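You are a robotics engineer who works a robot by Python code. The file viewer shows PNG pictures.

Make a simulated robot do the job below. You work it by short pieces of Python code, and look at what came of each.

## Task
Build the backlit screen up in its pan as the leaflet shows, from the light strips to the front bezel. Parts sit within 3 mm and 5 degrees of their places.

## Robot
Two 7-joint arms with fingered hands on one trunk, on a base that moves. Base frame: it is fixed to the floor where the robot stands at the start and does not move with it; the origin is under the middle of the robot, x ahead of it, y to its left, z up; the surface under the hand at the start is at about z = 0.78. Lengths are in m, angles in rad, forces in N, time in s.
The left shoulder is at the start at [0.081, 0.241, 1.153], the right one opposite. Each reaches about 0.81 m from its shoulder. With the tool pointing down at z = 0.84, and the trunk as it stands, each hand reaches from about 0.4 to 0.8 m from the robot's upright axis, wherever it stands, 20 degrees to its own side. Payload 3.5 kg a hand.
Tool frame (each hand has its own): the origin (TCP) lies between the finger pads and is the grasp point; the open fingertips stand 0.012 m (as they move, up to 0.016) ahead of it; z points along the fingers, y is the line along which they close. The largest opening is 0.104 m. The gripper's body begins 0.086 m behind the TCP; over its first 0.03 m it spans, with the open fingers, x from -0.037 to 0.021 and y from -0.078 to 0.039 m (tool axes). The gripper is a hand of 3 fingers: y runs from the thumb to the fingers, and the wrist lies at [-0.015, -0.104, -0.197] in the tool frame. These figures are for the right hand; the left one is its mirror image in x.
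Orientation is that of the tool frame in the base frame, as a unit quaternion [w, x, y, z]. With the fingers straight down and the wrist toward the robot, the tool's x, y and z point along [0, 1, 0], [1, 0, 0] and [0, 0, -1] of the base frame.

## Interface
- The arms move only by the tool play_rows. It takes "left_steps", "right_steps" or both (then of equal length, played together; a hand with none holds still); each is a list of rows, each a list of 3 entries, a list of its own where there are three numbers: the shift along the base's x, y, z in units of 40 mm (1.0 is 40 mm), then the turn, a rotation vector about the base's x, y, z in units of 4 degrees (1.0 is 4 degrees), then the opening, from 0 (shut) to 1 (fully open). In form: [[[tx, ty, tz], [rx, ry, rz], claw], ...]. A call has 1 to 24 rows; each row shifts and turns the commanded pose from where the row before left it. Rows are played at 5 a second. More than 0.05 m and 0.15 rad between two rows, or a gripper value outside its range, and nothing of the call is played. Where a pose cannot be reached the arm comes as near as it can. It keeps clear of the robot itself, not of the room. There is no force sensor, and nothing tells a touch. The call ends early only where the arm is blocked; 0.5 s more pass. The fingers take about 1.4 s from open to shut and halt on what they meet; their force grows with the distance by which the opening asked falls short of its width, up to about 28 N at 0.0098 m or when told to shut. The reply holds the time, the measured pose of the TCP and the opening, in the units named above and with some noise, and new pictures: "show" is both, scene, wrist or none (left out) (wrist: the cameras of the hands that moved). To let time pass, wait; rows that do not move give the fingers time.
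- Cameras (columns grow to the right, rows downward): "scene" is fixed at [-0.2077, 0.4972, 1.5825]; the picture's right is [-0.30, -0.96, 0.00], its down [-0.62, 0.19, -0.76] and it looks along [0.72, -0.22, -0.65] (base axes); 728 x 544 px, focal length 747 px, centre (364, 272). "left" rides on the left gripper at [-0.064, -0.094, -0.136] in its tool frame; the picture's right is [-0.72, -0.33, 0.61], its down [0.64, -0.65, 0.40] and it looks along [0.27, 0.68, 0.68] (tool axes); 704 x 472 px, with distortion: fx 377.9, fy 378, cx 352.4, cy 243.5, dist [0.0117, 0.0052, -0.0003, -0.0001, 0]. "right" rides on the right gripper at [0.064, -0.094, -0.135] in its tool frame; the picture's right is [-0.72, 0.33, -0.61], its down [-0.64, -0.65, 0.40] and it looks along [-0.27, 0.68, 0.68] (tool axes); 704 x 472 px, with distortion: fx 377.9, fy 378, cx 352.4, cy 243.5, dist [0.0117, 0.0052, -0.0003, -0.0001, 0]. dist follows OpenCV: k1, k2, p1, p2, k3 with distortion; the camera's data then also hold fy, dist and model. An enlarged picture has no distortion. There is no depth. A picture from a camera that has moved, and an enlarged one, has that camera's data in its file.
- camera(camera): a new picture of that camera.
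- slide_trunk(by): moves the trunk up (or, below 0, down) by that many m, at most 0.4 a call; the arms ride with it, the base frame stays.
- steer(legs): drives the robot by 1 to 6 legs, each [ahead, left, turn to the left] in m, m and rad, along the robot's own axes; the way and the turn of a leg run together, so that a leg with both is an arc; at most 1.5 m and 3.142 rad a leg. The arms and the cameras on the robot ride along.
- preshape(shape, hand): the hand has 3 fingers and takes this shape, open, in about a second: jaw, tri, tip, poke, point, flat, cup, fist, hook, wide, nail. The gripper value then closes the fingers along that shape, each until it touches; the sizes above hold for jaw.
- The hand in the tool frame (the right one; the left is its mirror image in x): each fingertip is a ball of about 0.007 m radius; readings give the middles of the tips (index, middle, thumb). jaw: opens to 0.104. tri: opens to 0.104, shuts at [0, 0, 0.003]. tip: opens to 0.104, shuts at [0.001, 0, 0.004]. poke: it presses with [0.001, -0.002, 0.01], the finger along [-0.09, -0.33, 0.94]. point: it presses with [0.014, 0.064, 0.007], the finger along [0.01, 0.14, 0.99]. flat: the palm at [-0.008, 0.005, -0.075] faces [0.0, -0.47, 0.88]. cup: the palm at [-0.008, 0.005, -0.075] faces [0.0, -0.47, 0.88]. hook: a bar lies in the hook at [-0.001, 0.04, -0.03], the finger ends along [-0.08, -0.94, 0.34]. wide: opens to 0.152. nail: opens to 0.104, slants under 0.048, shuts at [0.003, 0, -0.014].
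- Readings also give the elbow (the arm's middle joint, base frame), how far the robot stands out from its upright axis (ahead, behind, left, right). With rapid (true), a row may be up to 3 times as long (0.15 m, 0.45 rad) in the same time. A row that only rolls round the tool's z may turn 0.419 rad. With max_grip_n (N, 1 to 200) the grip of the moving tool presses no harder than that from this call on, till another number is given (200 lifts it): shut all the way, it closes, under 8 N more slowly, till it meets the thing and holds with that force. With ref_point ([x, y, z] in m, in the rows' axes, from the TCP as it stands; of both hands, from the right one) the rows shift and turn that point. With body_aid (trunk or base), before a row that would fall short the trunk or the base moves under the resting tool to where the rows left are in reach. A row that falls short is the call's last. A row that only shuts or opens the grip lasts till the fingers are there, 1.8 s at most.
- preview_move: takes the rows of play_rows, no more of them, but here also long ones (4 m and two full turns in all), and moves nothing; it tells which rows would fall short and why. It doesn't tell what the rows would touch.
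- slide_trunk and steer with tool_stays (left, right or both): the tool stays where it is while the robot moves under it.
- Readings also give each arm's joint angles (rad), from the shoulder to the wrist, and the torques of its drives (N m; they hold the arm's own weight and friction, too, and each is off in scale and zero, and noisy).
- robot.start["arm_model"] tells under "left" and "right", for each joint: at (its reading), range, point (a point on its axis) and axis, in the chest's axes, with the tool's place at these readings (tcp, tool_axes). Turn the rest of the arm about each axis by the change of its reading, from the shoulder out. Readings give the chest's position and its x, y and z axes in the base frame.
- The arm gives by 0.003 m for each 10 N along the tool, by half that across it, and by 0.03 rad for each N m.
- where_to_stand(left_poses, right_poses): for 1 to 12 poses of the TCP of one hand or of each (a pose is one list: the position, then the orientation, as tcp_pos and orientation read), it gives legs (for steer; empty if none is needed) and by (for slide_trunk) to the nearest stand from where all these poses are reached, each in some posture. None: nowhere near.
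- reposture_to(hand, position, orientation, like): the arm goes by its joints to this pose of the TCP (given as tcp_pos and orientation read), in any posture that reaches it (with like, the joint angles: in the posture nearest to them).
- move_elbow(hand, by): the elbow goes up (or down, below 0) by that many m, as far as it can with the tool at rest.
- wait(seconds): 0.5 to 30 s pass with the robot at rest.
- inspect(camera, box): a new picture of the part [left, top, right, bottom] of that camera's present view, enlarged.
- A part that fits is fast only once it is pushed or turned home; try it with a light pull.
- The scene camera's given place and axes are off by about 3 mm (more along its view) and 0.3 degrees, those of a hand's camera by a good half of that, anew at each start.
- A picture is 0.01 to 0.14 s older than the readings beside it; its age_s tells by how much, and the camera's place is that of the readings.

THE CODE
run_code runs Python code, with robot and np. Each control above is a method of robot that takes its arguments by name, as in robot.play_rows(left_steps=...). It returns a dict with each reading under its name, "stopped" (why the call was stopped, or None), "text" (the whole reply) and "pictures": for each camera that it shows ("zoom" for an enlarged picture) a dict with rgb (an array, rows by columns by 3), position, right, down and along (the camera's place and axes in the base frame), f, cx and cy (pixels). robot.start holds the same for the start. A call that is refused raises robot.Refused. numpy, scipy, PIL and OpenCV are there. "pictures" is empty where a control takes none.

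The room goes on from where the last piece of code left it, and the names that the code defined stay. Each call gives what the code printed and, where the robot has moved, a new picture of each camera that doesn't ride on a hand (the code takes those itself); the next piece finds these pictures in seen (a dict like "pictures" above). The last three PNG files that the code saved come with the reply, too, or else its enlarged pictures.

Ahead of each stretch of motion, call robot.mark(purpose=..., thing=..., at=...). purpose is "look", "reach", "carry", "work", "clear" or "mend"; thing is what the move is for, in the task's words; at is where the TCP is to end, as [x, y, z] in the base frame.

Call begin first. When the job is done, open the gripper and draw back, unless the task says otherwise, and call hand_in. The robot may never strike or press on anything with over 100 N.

Request:
begin()

```text
The code runs in /workdir/runs/start0.
time: 0.0
left_tcp_pos: [0.3202, 0.474, 1.1263]
left_orientation: [0.0, 0.707, 0.707, 0.001]
left_grip_width: 0.1038
left_shape: jaw
left_fingertips: [[-0.0062, 0.0585, 0.0029], [0.0115, 0.0591, 0.0036], [0.0, -0.0585, 0.0011]]
left_joint angles: [0.094, 1.243, 1.121, 2.135, 1.553, -2.011, 0.293]
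left_joint torques: [3.43, 10.34, 3.52, -0.42, -0.12, 0.52, 0.03]
left_elbow: [0.0889, 0.532, 1.0787]
right_tcp_pos: [0.4994, 0.0311, 1.0942]
right_orientation: [0.0, 0.707, 0.708, 0.0]
right_grip_width: 0.1036
right_shape: jaw
right_fingertips: [[0.0065, 0.0586, 0.0029], [-0.011, 0.0591, 0.0042], [-0.0004, -0.0588, 0.0024]]
right_joint angles: [1.897, 0.124, -1.281, 1.689, -2.044, 1.824, -1.71]
right_joint torques: [12.81, 0.34, 5.7, -0.39, -0.54, -0.07, 0.02]
right_elbow: [0.3786, -0.2527, 1.2039]
trunk travel left (down, up): [-0.25, 0.504]
robot x, y, heading: [-0.001, -0.0003, 0.002]
stands out: [0.576, 0.24, 0.596, 0.308]
chest position: [0.062, -0.0003, 1.1562]
chest axes: [[0.9853, 0.0, -0.1709], [0.0, 1.0, 0.0], [0.1709, 0.0, 0.9853]]
at 0 s; pictures: scene
```

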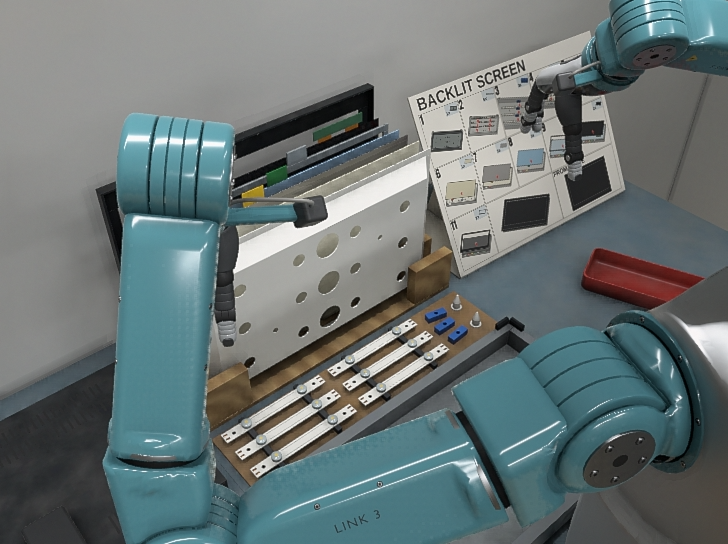

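```python
from PIL import Image
import os
print(robot.start.keys())
print(robot.start['arm_model'])
def save(p,name):
    Image.fromarray(np.asarray(p['rgb']).astype(np.uint8)).save(name)
r=robot.inspect(camera='scene',box=[400,20,640,280])
print(r['text'])
save(r['pictures']['zoom'],'leaf.png')
r=robot.camera(camera='left'); save(r['pictures']['left'],'l.png'); print({k:v for k,v in r['pictures']['left'].items() if k!='rgb'})
r=robot.camera(camera='right'); save(r['pictures']['right'],'r.png'); print({k:v for k,v in r['pictures']['right'].items() if k!='rgb'})
```

```text
dict_keys(['stopped', 'text', 'time', 'left_tcp_pos', 'left_orientation', 'left_grip_width', 'left_shape', 'left_fingertips', 'left_joint angles', 'left_joint torques', 'left_elbow', 'right_tcp_pos', 'right_orientation', 'right_grip_width', 'right_shape', 'right_fingertips', 'right_joint angles', 'right_joint torques', 'right_elbow', 'trunk travel left (down, up)', 'robot x, y, heading', 'stands out', 'chest position', 'chest axes', 'pictures', 'arm_model'])
{'left': {'at': [0.09355, 1.24302, 1.12085, 2.13454, 1.55334, -2.00992, 0.29252], 'range': [[-1.15192, 2.96706], [-0.40143, 2.56563], [-2.56563, 2.56563], [0.03491, 2.51327], [-2.86234, 2.86234], [-2.00713, 2.00713], [-3.00197, 3.00197]], 'point': [[0.02, 0.1735, 0.0], [0.02, 0.2405, 0.0], [0.0227, 0.3262, -0.029], [0.0392, 0.5344, -0.0711], [0.0706, 0.5386, 0.017], [0.1241, 0.4892, 0.1917], [0.1642, 0.4892, 0.1541]], 'axis': [[0.0, -1.0, 0.0], [0.9956, 0.0, 0.0934], [-0.0301, -0.9468, 0.3205], [0.935, -0.14, -0.3259], [-0.2827, 0.2609, -0.923], [-0.1979, -0.9575, -0.21], [-0.7294, 0.0007, 0.6841]], 'slides': [False, False, False, False, False, False, False], 'tcp': [0.2607, 0.474, 0.0152], 'tool_axes': [[0.0006, 1.0, -0.0004], [0.9853, -0.0006, 0.1708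], [0.1708, -0.0005, -0.9853]]}, 'right': {'at': [1.89735, 0.12444, -1.2802, 1.68878, -2.0443, 1.82387, -1.71095], 'range': [[-1.15192, 2.96706], [-0.40143, 2.56563], [-2.56563, 2.56563], [0.03491, 2.51327], [-2.86234, 2.86234], [-2.00713, 2.00713], [-3.00197, 3.00197]], 'point': [[0.02, -0.1735, 0.0], [0.02, -0.2405, 0.0], [0.105, -0.2518, 0.0288], [0.3041, -0.2506, 0.1049], [0.3229, -0.1656, 0.139], [0.3059, 0.0159, 0.1901], [0.346, 0.0159, 0.1525]], 'axis': [[0.0, -1.0, 0.0], [0.3207, 0.0, -0.9472], [0.9399, -0.1241, 0.3182], [-0.3409, -0.2842, 0.8961], [-0.09, 0.9587, 0.2698], [-0.6773, 0.1397, -0.7223], [0.7294, -0.0001, -0.684]], 'slides': [False, False, False, False, False, False, False], 'tcp': [0.4425, 0.031, 0.0136], 'tool_axes': [[0.0001, 1.0, -0.0001], [0.9853, -0.0001, 0.1709], [0.1709, -0.0001, -0.9853]]}}
2.09 times; it has an f, cx and cy of its own
{'position': array([0.2281, 0.4097, 1.2618]), 'right': array([-0.3268, -0.7197, -0.6125]), 'down': array([-0.6522,  0.6408, -0.405 ]), 'along': array([ 0.684 ,  0.2671, -0.6789]), 'f': 377.9, 'cx': 352.4, 'cy': 243.5, 'fy': 378.0, 'dist': array([ 0.0117,  0.0052, -0.0003, -0.0001,  0.    ]), 'model': 'radial', 'age_s': 0.047}
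{'position': array([0.4037, 0.0965, 1.2283]), 'right': array([ 0.3282, -0.7183,  0.6134]), 'down': array([-0.6526, -0.6419, -0.4026]), 'along': array([ 0.6829, -0.2682, -0.6795]), 'f': 377.9, 'cx': 352.4, 'cy': 243.5, 'fy': 378.0, 'dist': array([ 0.0117,  0.0052, -0.0003, -0.0001,  0.    ]), 'model': 'radial', 'age_s': 0.033}
at 0 s; pictures: leaf.png, l.png, r.png
```

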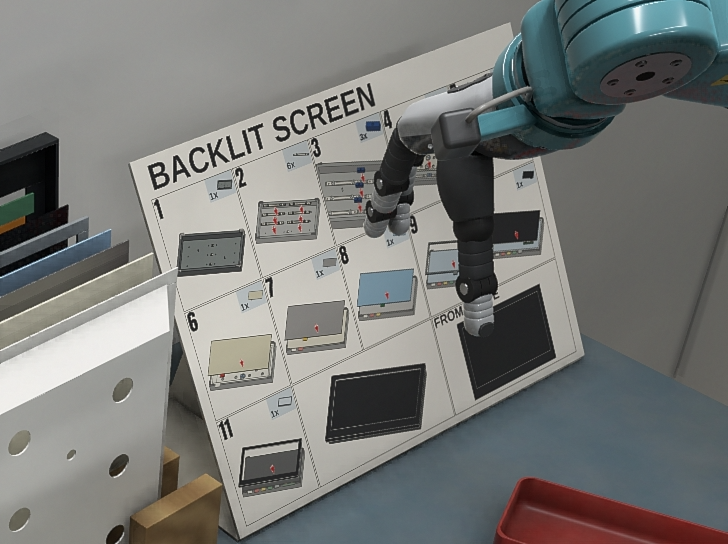

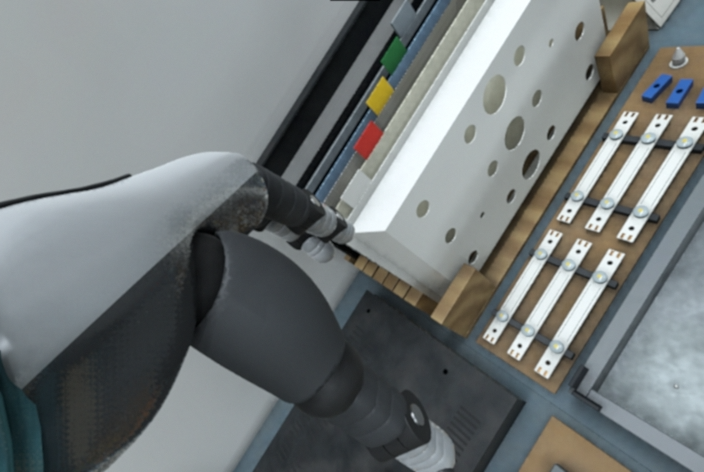

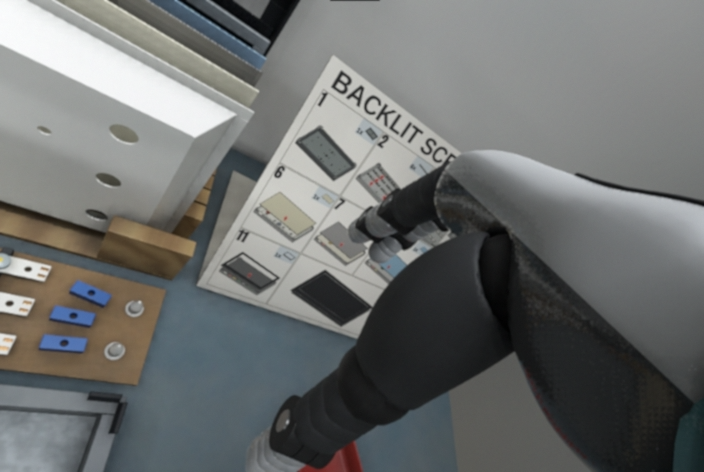

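```python
def zoom(cam,box,name):
    r=robot.inspect(camera=cam,box=list(box))
    p=r['pictures']['zoom']; save(p,name); return p
p=zoom('scene',[420,85,520,160],'z1.png')
p=zoom('scene',[480,70,580,145],'z2.png')
p=zoom('scene',[435,140,555,230],'z3.png')
print(p['rgb'].shape, {k:v for k,v in p.items() if k!='rgb'})
```

```text
(544, 728, 3) {'position': array([-0.2077,  0.4972,  1.5825]), 'right': array([-0.2957, -0.9553,  0.    ]), 'down': array([-0.6222,  0.1926, -0.7588]), 'along': array([ 0.7249, -0.2244, -0.6513]), 'f': 4517.1, 'cx': -427.8, 'cy': 797.9, 'age_s': 0.023}
at 0 s; pictures: z1.png, z2.png, z3.png
```

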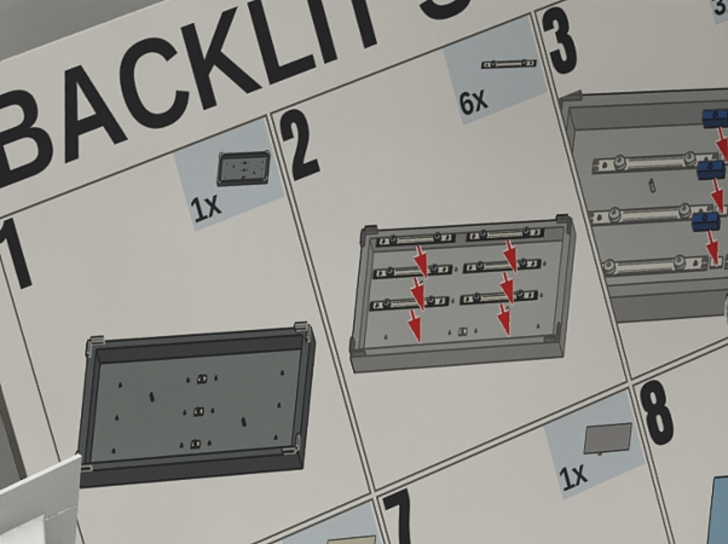

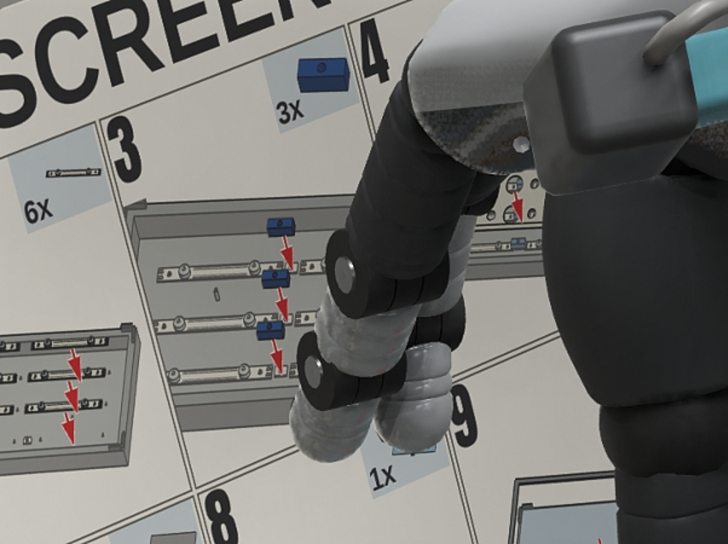

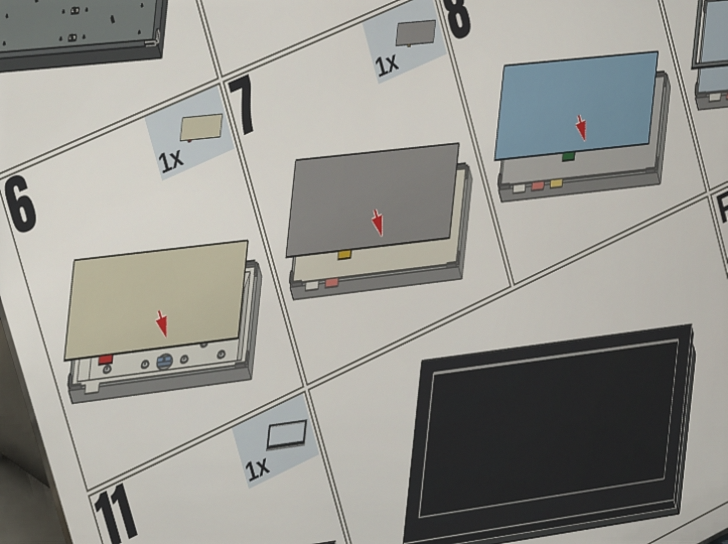

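```python
p=zoom('scene',[540,90,640,165],'z1.png')
p=zoom('scene',[445,180,565,270],'z2.png')
p=zoom('scene',[225,70,445,235],'z3.png')
```

```text
at 0 s; pictures: z1.png, z2.png, z3.png
```

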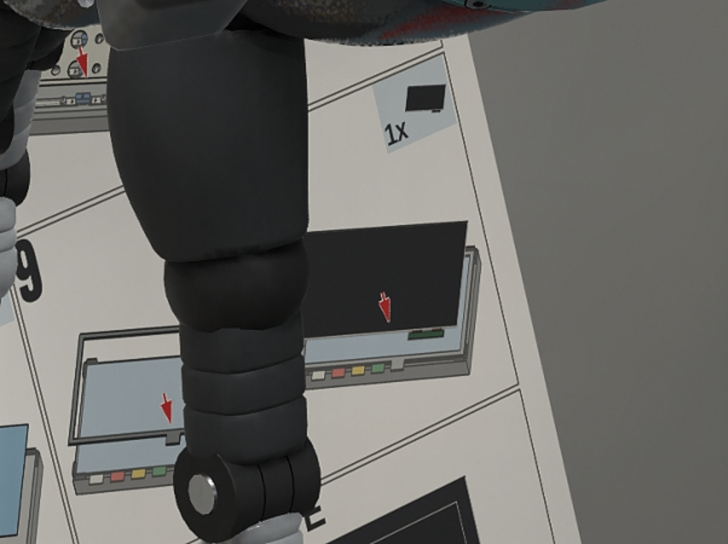

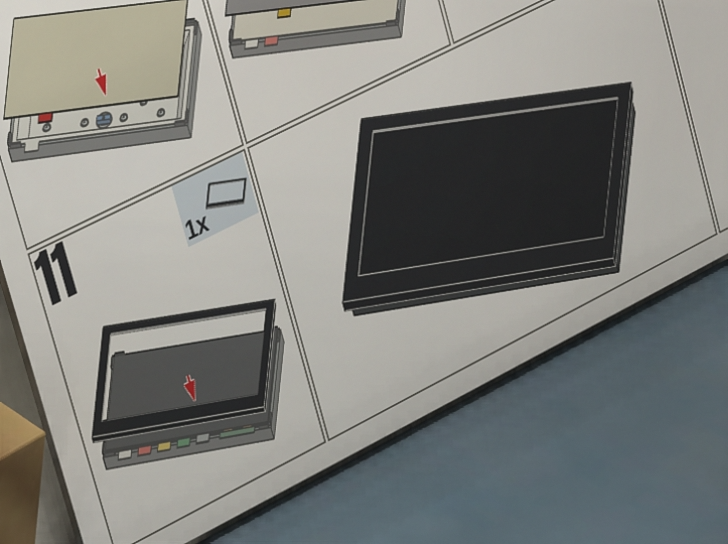

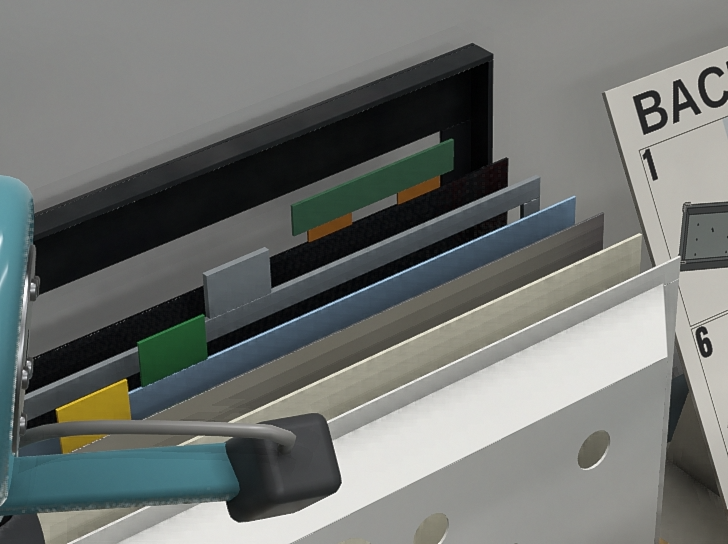

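```python
p=zoom('left',[300,0,560,260],'z1.png')
p=zoom('left',[460,20,704,400],'z2.png')
p=zoom('right',[0,210,240,450],'z3.png')
```

```text
at 0 s; pictures: z1.png, z2.png, z3.png
```

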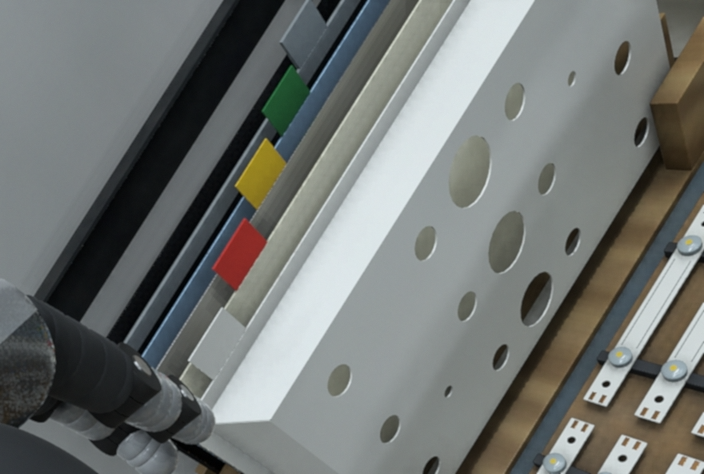

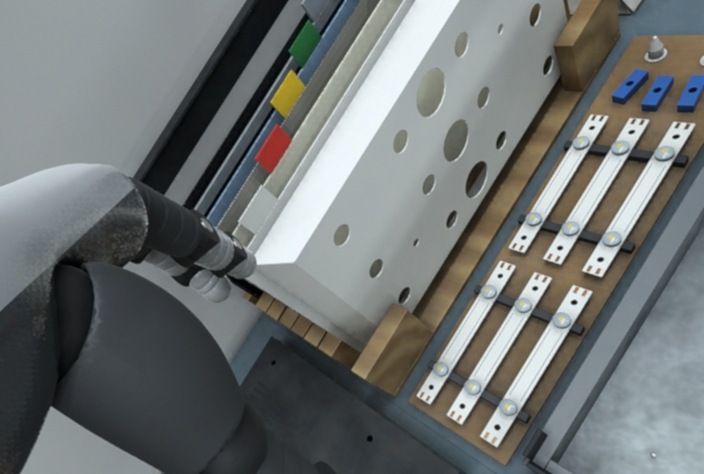

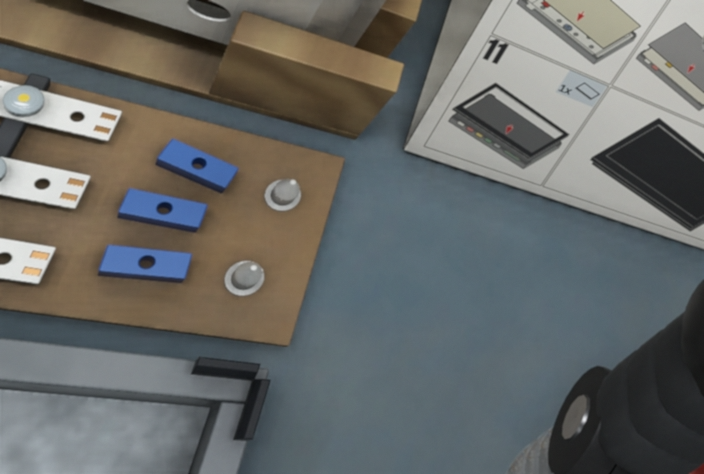

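```python
import cv2, pickle
from scipy.spatial.transform import Rotation as Rot
from scipy.optimize import least_squares
np.set_printoptions(precision=4,suppress=True,linewidth=160)
def camR(p):
    R=np.array([p['right'],p['down'],p['along']],float)
    u,s,vt=np.linalg.svd(R); return u@vt
def Kd(p):
    K=np.array([[p['f'],0,p['cx']],[0,p.get('fy',p['f']),p['cy']],[0,0,1.]])
    d=np.array(p['dist'],float) if 'dist' in p and p['dist'] is not None else np.zeros(5)
    return K,d
def ray(p,uv):
    K,d=Kd(p)
    x=cv2.undistortPoints(np.array([[uv]],float),K,d)[0,0]
    v=camR(p).T@np.array([x[0],x[1],1.]); return np.array(p['position'],float),v/np.linalg.norm(v)
def onz(p,uv,z):
    o,v=ray(p,uv); return o+v*(z-o[2])/v[2]
def onpl(p,uv,pt,n):
    o,v=ray(p,uv); n=np.array(n,float); return o+v*((np.array(pt)-o)@n)/(v@n)
def proj(p,X):
    K,d=Kd(p); X=np.atleast_2d(np.array(X,float))
    Xc=(X-np.array(p['position']))@camR(p).T
    uv,_=cv2.projectPoints(Xc,np.zeros(3),np.zeros(3),K,d)
    return uv[:,0,:].squeeze()
def tri(*obs):
    A=np.zeros((3,3));b=np.zeros(3)
    for p,uv in obs:
        o,v=ray(p,uv); M=np.eye(3)-np.outer(v,v); A+=M; b+=M@o
    X=np.linalg.solve(A,b)
    res=[np.linalg.norm(np.cross(X-ray(p,uv)[0],ray(p,uv)[1])) for p,uv in obs]
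    return X,np.array(res)
def cam(c):
    return robot.camera(camera=c)['pictures'][c]
def ortho(p,z,xr,yr,res=0.0005,name=None,grid=0.02):
    # top view: up = +x, left = +y
    xs=np.arange(xr[1],xr[0],-res); ys=np.arange(yr[1],yr[0],-res)
    Xg,Yg=np.meshgrid(xs,ys,indexing='ij')
    P=np.stack([Xg.ravel(),Yg.ravel(),np.full(Xg.size,z)],1)
    uv=proj(p,P).reshape(len(xs),len(ys),2).astype(np.float32)
    im=cv2.remap(np.ascontiguousarray(np.asarray(p['rgb']).astype(np.uint8)),uv[...,0],uv[...,1],cv2.INTER_CUBIC)
    if grid:
        im=im.copy()
        for x in np.arange(np.ceil(xr[0]/grid)*grid,xr[1],grid):
            r=int(round((xr[1]-x)/res)); cv2.line(im,(0,r),(8,r),(255,255,0),1); cv2.putText(im,'%.3f'%x,(10,r+4),0,0.35,(255,255,0),1)
        for y in np.arange(np.ceil(yr[0]/grid)*grid,yr[1],grid):
            c=int(round((yr[1]-y)/res)); cv2.line(im,(c,0),(c,8),(255,255,0),1); cv2.putText(im,'%.2f'%y,(c-14,20),0,0.33,(255,255,0),1)
    if name: Image.fromarray(im).save(name)
    return im
S0=cam('scene');L0=cam('left');R0=cam('right')
# cone bases
print(tri((S0,(456.5,305)),(L0,(679,62)),(R0,(135,308))))
print(tri((S0,(436,314)),(L0,(657,88)),(R0,(90,293))))
print(tri((S0,(445,325)),(L0,(679,93)),(R0,(73,316))))
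print(tri((S0,(458,333)),(R0,(63,343))))
# leaflet corner
print(tri((S0,(409,97)),(R0,(334,56))))
print(tri((S0,(460,278)),(R0,(198,286))))
# reflector top right
print(tri((S0,(430,148)),(R0,(253,110))))
# big holes
print(tri((S0,(327,245)),(L0,(494,94))))
print(tri((S0,(328,282)),(L0,(514,133))))
print(tri((S0,(330,316)),(L0,(531,164))))
ortho(L0,0.79,(0.25,0.75),(-0.1,0.6),0.0008,'o1.png',0.05)
ortho(R0,0.79,(0.25,0.75),(-0.3,0.4),0.0008,'o2.png',0.05)
ortho(S0,0.79,(0.1,0.85),(-0.5,0.7),0.0012,'o3.png',0.05);
```

```text
(array([0.5569, 0.1102, 0.7928]), array([0.0021, 0.0027, 0.0009]))
(array([0.543 , 0.15  , 0.7982]), array([0.0025, 0.0032, 0.0008]))
(array([0.5187, 0.1453, 0.7969]), array([0.0029, 0.0039, 0.0012]))
(array([0.4951, 0.1343, 0.7954]), array([0., 0.]))
(array([0.7588, 0.1266, 1.0455]), array([0.0002, 0.0002]))
(array([0.6228, 0.0754, 0.7811]), array([0.0009, 0.0009]))
(array([0.6387, 0.138 , 1.0288]), array([0.0007, 0.0007]))
(array([0.5544, 0.3108, 0.9611]), array([0.0033, 0.0033]))
(array([0.5642, 0.3089, 0.8848]), array([0.0028, 0.0028]))
(array([0.5621, 0.3088, 0.8194]), array([0.0024, 0.0024]))
at 0 s; pictures: o1.png, o2.png, o3.png
```

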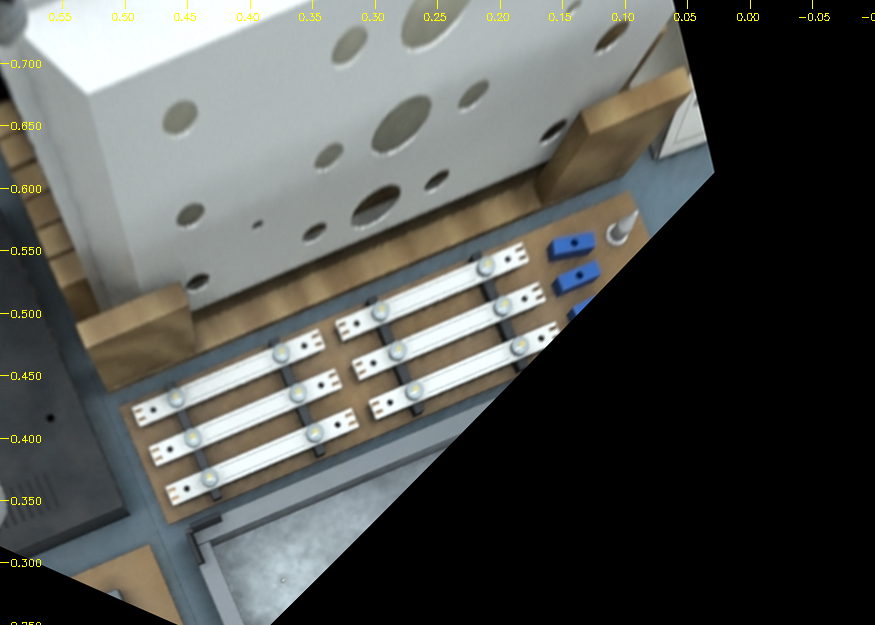

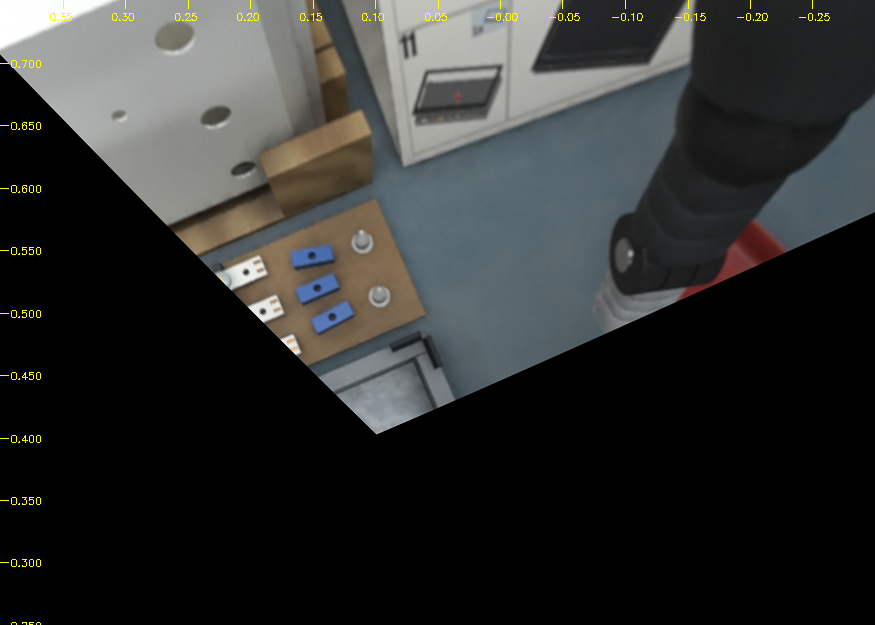

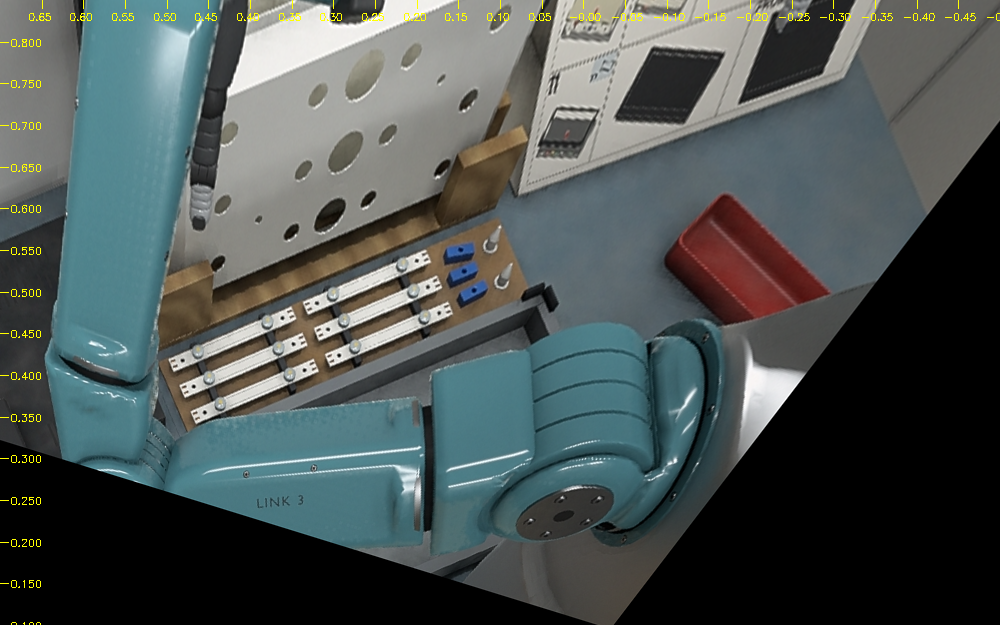

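```python
import time
p=zoom('scene',[480,440,620,544],'z1.png')
p=zoom('scene',[300,280,540,420],'z2.png')
p=zoom('left',[480,300,704,472],'z3.png')
print([m for m in dir(robot) if not m.startswith('_')])
```

```text
['Refused', 'start']
at 0 s; pictures: z1.png, z2.png, z3.png
```

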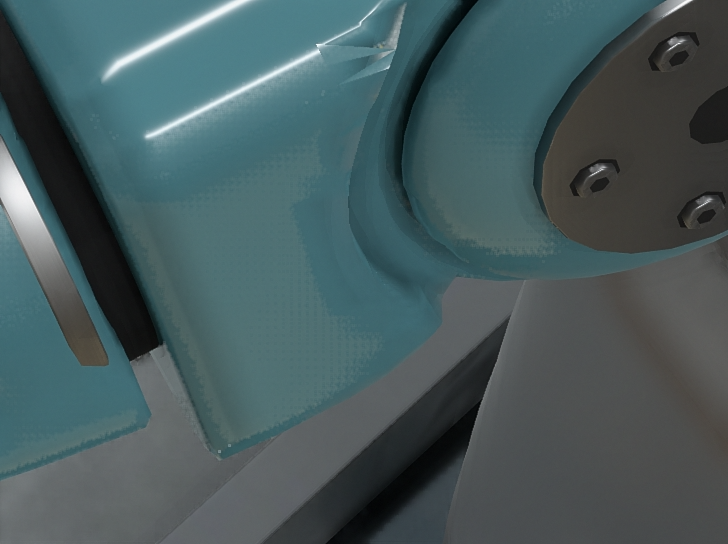

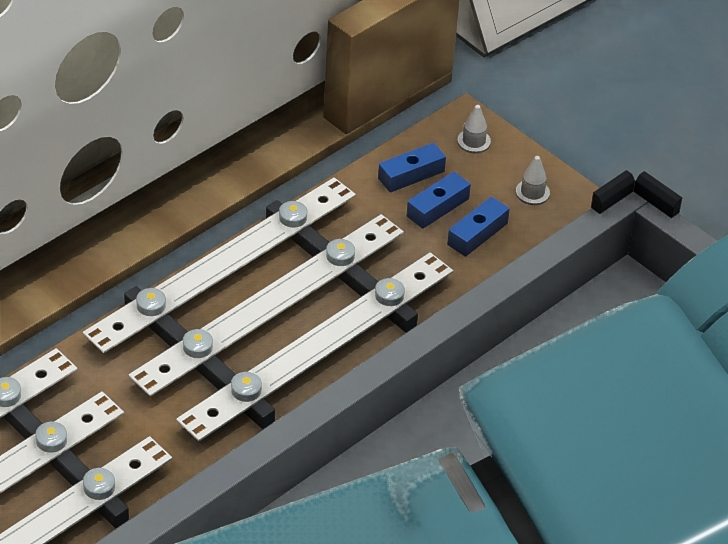

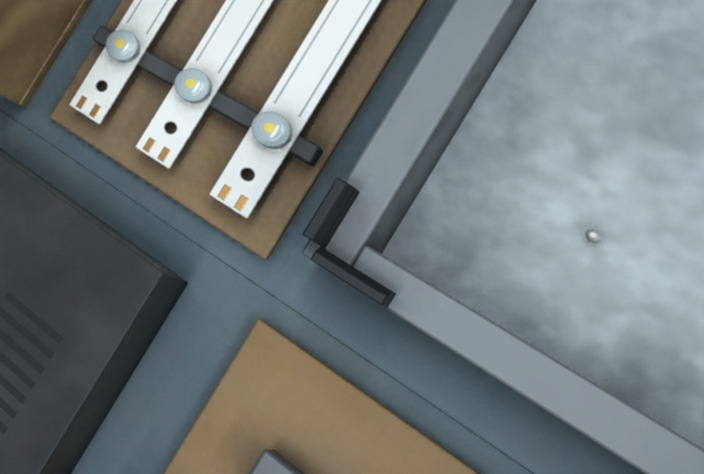

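```python
TH=np.radians(22.6)
def Rz(a): return Rot.from_euler('z',a).as_matrix()
def Rx(a): return Rot.from_euler('x',a).as_matrix()
def Ry(a): return Rot.from_euler('y',a).as_matrix()
RW=Rz(TH)
def toW(X): return np.asarray(X,float)@RW
def toB(X): return np.asarray(X,float)@RW.T
def zpx(box,uv,size):  # zoom pixel to raw pixel (approx)
    cx=(box[0]+box[2])/2; cy=(box[1]+box[3])/2
    s=min(size[0]/(box[2]-box[0]),size[1]/(box[3]-box[1]))
    return (cx+(uv[0]-size[0]/2)/s, cy+(uv[1]-size[1]/2)/s)
zs=zoom('scene',[300,280,540,420],'z2.png'); zr=zoom('right',[0,210,240,450],'z3.png'); zl=zoom('left',[480,300,704,472],'z1.png')
for a,b in [((477,106),(291,183)),((537,157),(254,268)),((412,159),(199,162)),((439,191),(164,208)),((479,218),(147,261)),((323,199),(77,116)),((370,237),(42,183)),((467,94),(343,158)),((636,211),(220,403)),((626,255),(208,407))]:
    X,r=tri((zs,a),(zr,b)); print(toW(X),r)
zs1=zoom('scene',[480,440,620,544],'z1.png')
for uv in [(160,544),(505,285),(245,544),(510,318),(330,544),(480,400)]:
    print(uv,[toW(onz(zs1,uv,z)) for z in (0.78,0.815)])
for uv in [(592,236),(364,247),(382,253),(303,248),(247,174),(171,127),(102,86),(267,258)]:
    print(uv,[toW(onz(zl,uv,z)) for z in (0.785,0.795,0.815)])
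```

```text
[ 0.5562 -0.1115  0.8107] [0.0006 0.0006]
[ 0.5117 -0.1086  0.8097] [0.0005 0.0005]
[ 0.5602 -0.0707  0.7961] [0.0002 0.0002]
[ 0.5345 -0.0646  0.7967] [0.0005 0.0005]
[ 0.5092 -0.0669  0.7961] [0.0003 0.0003]
[ 0.568  -0.0177  0.7956] [0.0002 0.0002]
[ 0.5344 -0.0179  0.7952] [0.0003 0.0003]
[ 0.5859 -0.136   0.7845] [0.0002 0.0002]
[ 0.452  -0.113   0.8155] [0.0005 0.0005]
[ 0.4528 -0.1123  0.7852] [0.0004 0.0004]
(160, 544) [array([0.2374, 0.1193, 0.78  ]), array([0.227 , 0.1376, 0.815 ])]
(505, 285) [array([0.2296, 0.0073, 0.78  ]), array([0.2196, 0.0305, 0.815 ])]
(245, 544) [array([0.2253, 0.1048, 0.78  ]), array([0.2154, 0.1237, 0.815 ])]
(510, 318) [array([0.2233, 0.0135, 0.78  ]), array([0.2136, 0.0364, 0.815 ])]
(330, 544) [array([0.2132, 0.0902, 0.78  ]), array([0.2038, 0.1098, 0.815 ])]
(480, 400) [array([0.2143, 0.036 , 0.78  ]), array([0.205 , 0.0579, 0.815 ])]
(592, 236) [array([0.408 , 0.2351, 0.785 ]), array([0.4071, 0.2363, 0.795 ]), array([0.4055, 0.2386, 0.815 ])]
(364, 247) [array([0.4601, 0.2787, 0.785 ]), array([0.4582, 0.279 , 0.795 ]), array([0.4543, 0.2795, 0.815 ])]
(382, 253) [array([0.4545, 0.2771, 0.785 ]), array([0.4527, 0.2774, 0.795 ]), array([0.4491, 0.278 , 0.815 ])]
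(303, 248) [array([0.4763, 0.2914, 0.785 ]), array([0.4741, 0.2914, 0.795 ]), array([0.4695, 0.2913, 0.815 ])]
(247, 174) [array([0.5062, 0.2783, 0.785 ]), array([0.5033, 0.2786, 0.795 ]), array([0.4975, 0.2791, 0.815 ])]
(171, 127) [array([0.5405, 0.2782, 0.785 ]), array([0.5369, 0.2785, 0.795 ]), array([0.5297, 0.279 , 0.815 ])]
(102, 86) [array([0.575 , 0.2787, 0.785 ]), array([0.5707, 0.279 , 0.795 ]), array([0.562 , 0.2795, 0.815 ])]
(267, 258) [array([0.4847, 0.3023, 0.785 ]), array([0.4823, 0.302 , 0.795 ]), array([0.4774, 0.3015, 0.815 ])]
at 0 s; pictures: z2.png, z3.png, z1.png
```

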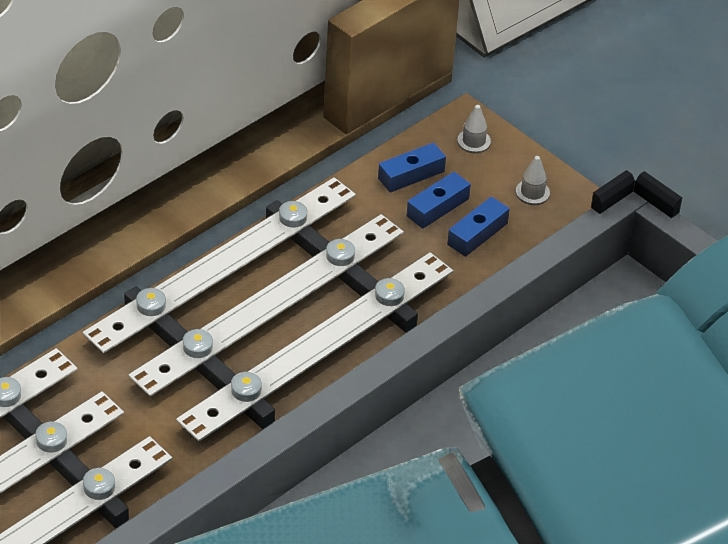

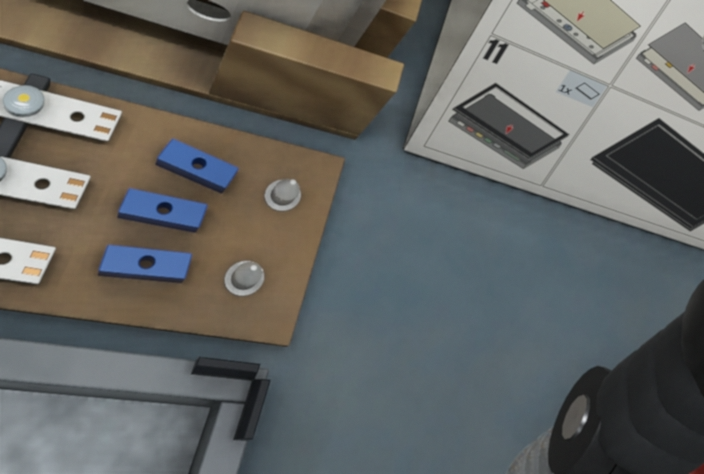

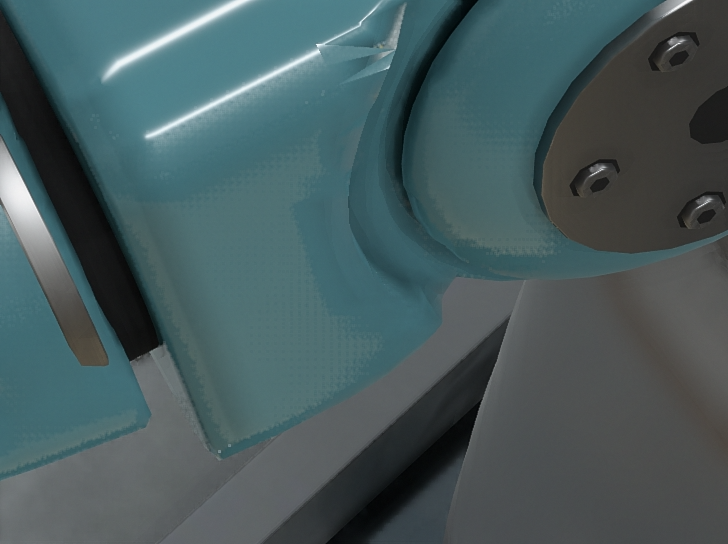

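```python
AM=robot.start['arm_model']
def fk(hand,q,full=False):
    m=AM[hand]; R=np.eye(3); t=np.zeros(3); pts=[];axs=[]
    for i in range(7):
        p=np.array(m['point'][i]); a=np.array(m['axis'][i]); a=a/np.linalg.norm(a)
        pts.append(R@p+t); axs.append(R@a)
        Ri=Rot.from_rotvec(a*(q[i]-m['at'][i])).as_matrix()
        t=R@(p-Ri@p)+t; R=R@Ri
    P=R@np.array(m['tcp'])+t; O=R@np.array(m['tool_axes']).T
    if full: return P,O,np.array(pts),np.array(axs)
    return P,O
def q2R(q): return Rot.from_quat([q[1],q[2],q[3],q[0]]).as_matrix()
def R2q(R):
    q=Rot.from_matrix(R).as_quat(); return [float(q[3]),float(q[0]),float(q[1]),float(q[2])]
def ik(hand,P,O,chest,q0,wreg=0.002):
    cp,cR=chest
    Pc=cR.T@(np.array(P)-cp); Oc=cR.T@O
    rg=np.array(AM[hand]['range']); q=np.clip(np.array(q0,float),rg[:,0]+1e-3,rg[:,1]-1e-3)
    def f(q):
        p,o=fk(hand,q)
        return np.r_[p-Pc,0.3*Rot.from_matrix(o@Oc.T).as_rotvec(),wreg*(q-q0)]
    def J(q):
        p,o,pts,axs=fk(hand,q,True)
        return np.r_[np.cross(axs,p-pts).T,0.3*axs.T,wreg*np.eye(7)]
    s=least_squares(f,q,jac=J,bounds=(rg[:,0],rg[:,1]),max_nfev=100)
    e=np.linalg.norm(s.fun[:6]); marg=np.min(np.minimum(s.x-rg[:,0],rg[:,1]-s.x))
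    return s.x,e,marg
def chest_of(r): return np.array(r['chest position']),np.array(r['chest axes']).T
ch0=chest_of(robot.start)
for h in ('left','right'):
    p,o=fk(h,robot.start[h+'_joint angles']); print(ch0[0]+ch0[1]@p, ch0[1]@o)
DOWN=np.array([[0,1,0],[1,0,0],[0,0,-1.]]).T
def poseB(pw,Rw): return list(map(float,toB(pw)))+R2q(RW@Rw)
rp=[poseB([u,v,0.79],DOWN) for u,v in [(0.57,0.21),(0.57,-0.07),(0.27,0.17),(0.27,0.0),(0.555,-0.11)]]
r=robot.where_to_stand(right_poses=rp); print(r['text'])
r=robot.where_to_stand(left_poses=rp); print(r['text'])
FWD=Ry(-np.pi/2)@DOWN; print(FWD)
for h in ('left','right'):
    ps=[poseB([0.61,0.2,1.04],DOWN),poseB([0.61,0.2,1.13],DOWN),poseB([0.2,0.2,0.82],FWD)]
    r=robot.where_to_stand(**{h+'_poses':ps}); print(h,r['text'])
```

```text
[0.3213 0.4738 1.1267] [[-0.0002  1.     -0.0004]
 [ 1.      0.0001 -0.    ]
 [-0.     -0.0004 -1.    ]]
[0.5001 0.0308 1.0935] [[ 0.0003  1.     -0.0007]
 [ 1.     -0.0003 -0.0005]
 [-0.0006 -0.0007 -1.    ]]
legs: [[-0.075, 0.3, 0.0], [0.0, 0.0, 0.524]]
by: 0.1
legs: [[0.075, -0.15, 0.0]]
by: 0.1
[[ 0.  0.  1.]
 [ 1.  0.  0.]
 [ 0.  1. -0.]]
left legs: []
by: 0.0
right legs: [[-0.075, 0.375, 0.0], [0.0, 0.0, 0.262]]
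by: 0.0
at 0 s; pictures: scene
```

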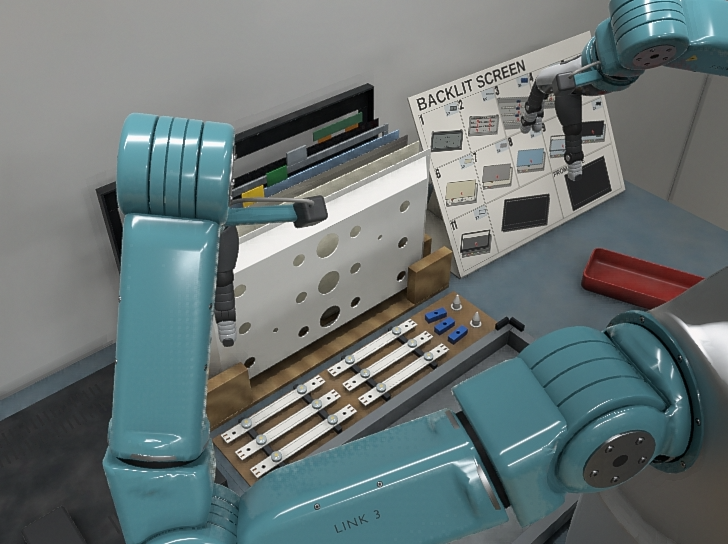

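```python
zsr=zoom('scene',[225,70,445,235],'z3.png'); zlr=zoom('left',[300,0,560,260],'z1.png')
for nm,a,b in [('yel TL',(57,409),(235,185)),('yel TR',(127,379),(266,139)),('grn TL',(138,343),(262,110)),('grn TR',(204,315),(292,66)),('gry TL',(204,273),(280,41)),('grn BR',(207,357),(310,90)),('yel BR',(131,419),(286,164))]:
    X,r=tri((zsr,a),(zlr,b)); print(nm,toW(X),r)
zrr=zoom('right',[100,0,340,160],'z2.png')
```

```text
yel TL [0.6965 0.1567 1.0459] [0.003 0.003]
yel TR [0.6809 0.1335 1.0566] [0.0025 0.0025]
grn TL [0.6861 0.1231 1.0656] [0.0029 0.0029]
grn TR [0.676  0.0998 1.0721] [0.0018 0.0018]
gry TL [0.7016 0.0814 1.0712] [0.002 0.002]
grn BR [0.6589 0.1104 1.0664] [0.0023 0.0023]
yel BR [0.7033 0.1211 1.0205] [0.002 0.002]
at 0 s; pictures: z3.png, z1.png, z2.png
```

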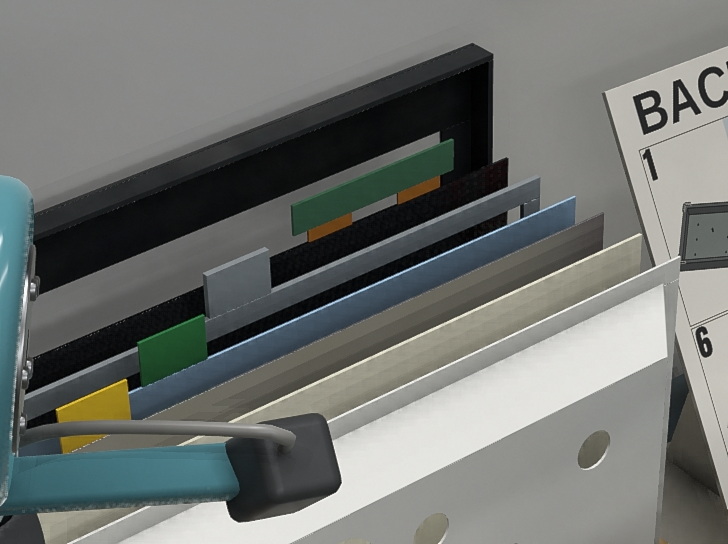

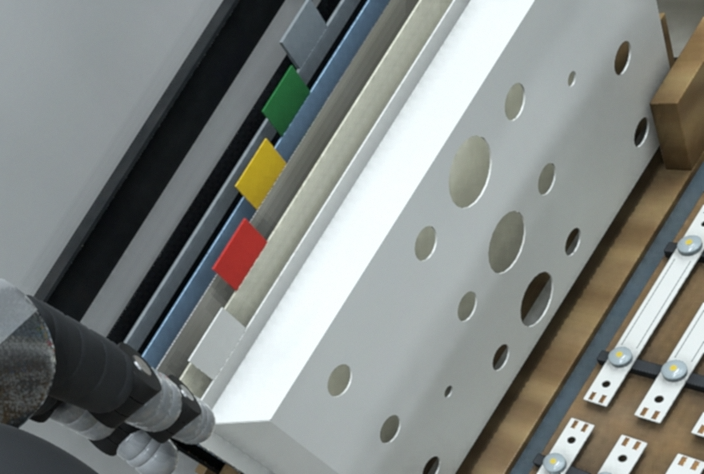

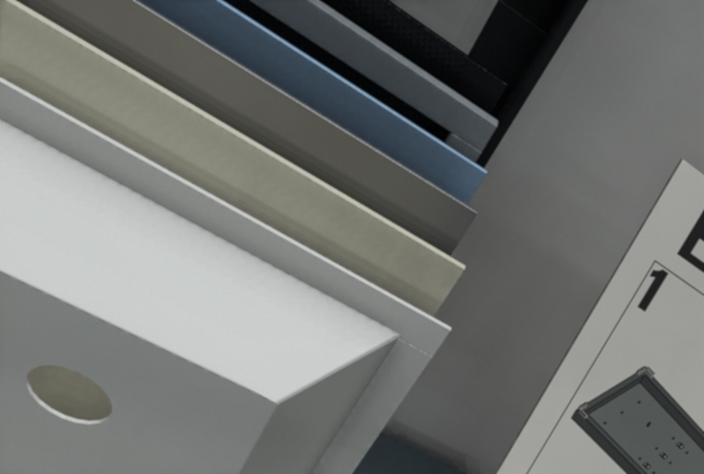

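```python
for nm,a,b in [('refl',(680,257),(451,328)),('diff',(641,234),(465,266)),('gray',(604,213),(477,212)),('blue',(576,196),(487,172)),('frame',(541,178),(497,123)),('panel',(508,158),(507,84)),('refl floor corner',(667,357),(276,403))]:
    X,r=tri((zsr,a),(zrr,b)); print(nm,toW(X),r)
rng=np.random.default_rng(0)
def chestW(u0,v0,hd=0,dz=0):
    R=Rz(hd); return np.array([u0,v0,0])+R@np.array([0.063,0,1.156+dz]), R@Ry(0.1718)
def best_ik(hand,P,O,ch,n=6,q0=None):
    rg=np.array(AM[hand]['range']); out=[]
    for k in range(n):
        s=np.array(AM[hand]['at']) if k==0 else rg[:,0]+(rg[:,1]-rg[:,0])*rng.uniform(0.2,0.8,7)
        q,e,m=ik(hand,P,O,ch,s,wreg=0.0003)
        if e<0.002: out.append((m,q))
    return sorted(out,key=lambda t:-t[0])
def maxmargin(hand,P,O,ch,q0):
    rg=np.array(AM[hand]['range']); mid=rg.mean(1); half=(rg[:,1]-rg[:,0])/2
    cp,cR=ch; Pc=cR.T@(np.array(P)-cp); Oc=cR.T@O
    def f(q):
        p,o=fk(hand,q)
        return np.r_[p-Pc,0.3*Rot.from_matrix(o@Oc.T).as_rotvec(),0.004*((q-mid)/half)**5]
    s=least_squares(f,np.clip(q0,rg[:,0]+1e-3,rg[:,1]-1e-3),bounds=(rg[:,0],rg[:,1]),max_nfev=60)
    return s.x,np.linalg.norm(s.fun[:6]),np.min(np.minimum(s.x-rg[:,0],rg[:,1]-s.x))
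t0=time.time()
tests=[('stripL',[0.57,0.21,0.80],DOWN),('cone',[0.555,-0.11,0.80],DOWN),('panNL',[0.27,0.17,0.795],DOWN),('panNR',[0.27,0.0,0.795],DOWN),('tabW',[0.645,0.2,1.05],DOWN),('tabWup',[0.645,0.2,1.13],DOWN),('bez',[0.78,0.08,1.05],DOWN),('bezup',[0.76,0.08,1.13],DOWN),('layW',[0.2,0.2,0.82],FWD),('layP',[0.2,-0.03,0.82],FWD)]
qr=np.array(AM['right']['at'])
for u0,v0,dz in [(-0.1,0.2,0),(-0.2,0.2,0),(-0.2,0.3,0),(-0.1,0.3,0.1),(-0.2,0.3,0.1)]:
    print('stand',u0,v0,dz)
    for nm,P,O in tests:
        q,e,m=maxmargin('right',P,O,chestW(u0,v0,0,dz),qr)
        print('  ',nm,np.round(q,2),round(e,4),round(m,2))
print(time.time()-t0)
```

```text
refl [ 0.6423 -0.1195  1.0282] [0.0004 0.0004]
diff [ 0.6662 -0.119   1.0288] [0.0004 0.0004]
gray [ 0.6896 -0.1187  1.0288] [0.0003 0.0003]
blue [ 0.7079 -0.1186  1.0291] [0.0003 0.0003]
frame [ 0.7306 -0.1178  1.0292] [0.0009 0.0009]
panel [ 0.7537 -0.1182  1.0287] [0.0003 0.0003]
refl floor corner [ 0.6167 -0.0898  1.0024] [0. 0.]
stand -0.1 0.2 0
   stripL [ 1.53 -0.08 -1.83  0.77 -2.17  0.91 -1.96] 0.0 0.32
   cone [ 1.56  0.77 -1.81  1.28 -2.1   0.67 -2.29] 0.0 0.71
   panNL [ 1.71  0.14 -2.18  2.21 -2.51  1.52 -0.83] 0.0001 0.3
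   panNR [ 1.71  0.88 -2.31  2.47 -2.86  1.34 -1.18] 0.0056 0.0
   tabW [ 1.91 -0.28 -1.6   0.21 -1.79  1.11 -2.59] 0.0215 0.12
   tabWup [ 2.04 -0.27 -1.57  0.21 -1.75  1.19 -2.63] 0.0354 0.13
   bez [ 1.84 -0.05 -1.43  0.2  -1.9   0.89 -2.81] 0.1035 0.17
   bezup [ 1.97 -0.06 -1.48  0.2  -1.8   1.   -2.83] 0.0985 0.17
   layW [ 1.71 -0.4  -2.57  1.84 -2.86  2.01 -0.53] 0.2644 0.0
   layP [ 1.96  0.09 -2.57  2.35 -2.86  2.01 -0.47] 0.3334 0.0
stand -0.2 0.2 0
   stripL [ 1.47 -0.27 -1.68  0.2  -2.04  0.68 -2.39] 0.057 0.13
   cone [ 1.49  0.33 -1.69  0.4  -1.58  0.61 -3.  ] 0.0133 0.0
   panNL [ 1.66  0.27 -2.05  1.92 -2.49  1.32 -1.18] 0.0001 0.37
   panNR [ 1.4   0.93 -1.78  2.15 -2.69  1.2  -1.61] 0.0001 0.17
   tabW [ 1.86 -0.23 -1.55  0.2  -1.87  0.92 -2.61] 0.0988 0.17
   tabWup [ 1.97 -0.22 -1.46  0.2  -1.89  1.01 -2.65] 0.11 0.17
   bez [ 1.79 -0.04 -1.27  0.2  -2.09  0.75 -2.8 ] 0.1883 0.16
   bezup [ 1.9  -0.04 -1.34  0.2  -1.98  0.84 -2.82] 0.1801 0.16
   layW [ 1.65 -0.4  -2.57  1.61 -2.86  2.01 -0.56] 0.2068 0.0
   layP [ 1.76  0.05 -2.57  1.92 -2.86  2.01 -0.43] 0.2823 0.0
stand -0.2 0.3 0
   stripL [ 1.47 -0.12 -1.62  0.2  -1.95  0.67 -2.61] 0.0312 0.17
   cone [ 1.5   0.54 -1.73  0.56 -1.57  0.55 -3.  ] 0.0406 0.0
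   panNL [ 1.57  0.65 -1.96  2.1  -2.64  1.28 -1.38] 0.0001 0.22
   panNR [ 0.91  1.21 -1.2   2.12 -2.62  1.02 -2.  ] 0.0001 0.24
   tabW [ 1.86 -0.09 -1.55  0.2  -1.78  0.94 -2.78] 0.0775 0.17
   tabWup [ 1.98 -0.09 -1.52  0.2  -1.78  1.02 -2.8 ] 0.0893 0.17
   bez [ 1.79  0.08 -1.23  0.2  -2.04  0.74 -2.95] 0.1821 0.05
   bezup [ 1.9   0.08 -1.33  0.2  -1.93  0.84 -2.97] 0.174 0.04
   layW [ 1.7  -0.25 -2.57  1.75 -2.86  2.01 -0.51] 0.2398 0.0
   layP [ 0.54  0.05 -2.57  0.03 -2.86  2.01  0.41] 0.2657 0.0
stand -0.1 0.3 0.1
   stripL [ 1.37  0.09 -1.9   0.72 -2.25  0.65 -1.97] 0.0 0.49
   cone [ 1.3   0.68 -1.72  0.73 -1.58  0.38 -3.  ] 0.0021 0.0
   panNL [ 1.63  0.26 -2.57  2.12 -2.86  1.32 -0.65] 0.0065 0.0
   panNR [-0.27  0.35  0.08  2.15 -2.86  1.05 -3.  ] 0.0047 0.0
   tabW [ 1.77  0.06 -1.71  0.59 -1.81  0.98 -2.49] 0.0001 0.46
   tabWup [ 1.9   0.02 -1.66  0.49 -1.74  1.1  -2.6 ] 0.0002 0.4
   bez [ 1.7   0.09 -1.48  0.2  -1.79  0.75 -2.96] 0.0936 0.04
   bezup [ 1.82  0.09 -1.49  0.2  -1.75  0.89 -2.98] 0.0783 0.02
   layW [ 0.76 -0.4  -2.57  0.56 -2.86  2.01 -0.3 ] 0.2952 0.0
   layP [ 0.3   0.08 -2.57  0.03 -2.86  2.01  0.52] 0.239 0.0
stand -0.2 0.3 0.1
   stripL [ 1.31 -0.11 -1.58  0.2  -2.14  0.5  -2.48] 0.0621 0.17
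   cone [ 1.33  0.46 -1.74  0.43 -1.57  0.37 -3.  ] 0.0658 0.0
   panNL [ 1.4   0.54 -2.09  1.85 -2.84  1.13 -1.25] 0.0002 0.02
   panNR [ 0.42  0.95 -0.8   1.87 -2.83  0.91 -2.2 ] 0.0002 0.03
   tabW [ 1.71 -0.09 -1.51  0.2  -1.89  0.81 -2.74] 0.0737 0.17
   tabWup [ 1.83 -0.09 -1.5   0.2  -1.85  0.92 -2.77] 0.0757 0.17
   bez [ 1.65  0.08 -1.11  0.2  -2.19  0.65 -2.94] 0.1813 0.06
   bezup [ 1.75  0.07 -1.07  0.2  -2.19  0.77 -2.97] 0.1637 0.03
   layW [ 1.17 -0.32 -2.57  1.07 -2.86  2.01 -0.44] 0.2495 0.0
   layP [ 0.46  0.01 -2.57  0.03 -2.86  2.01  0.38] 0.2434 0.0
9.939301252365112
at 0 s; pictures: none, as the robot has not moved
```

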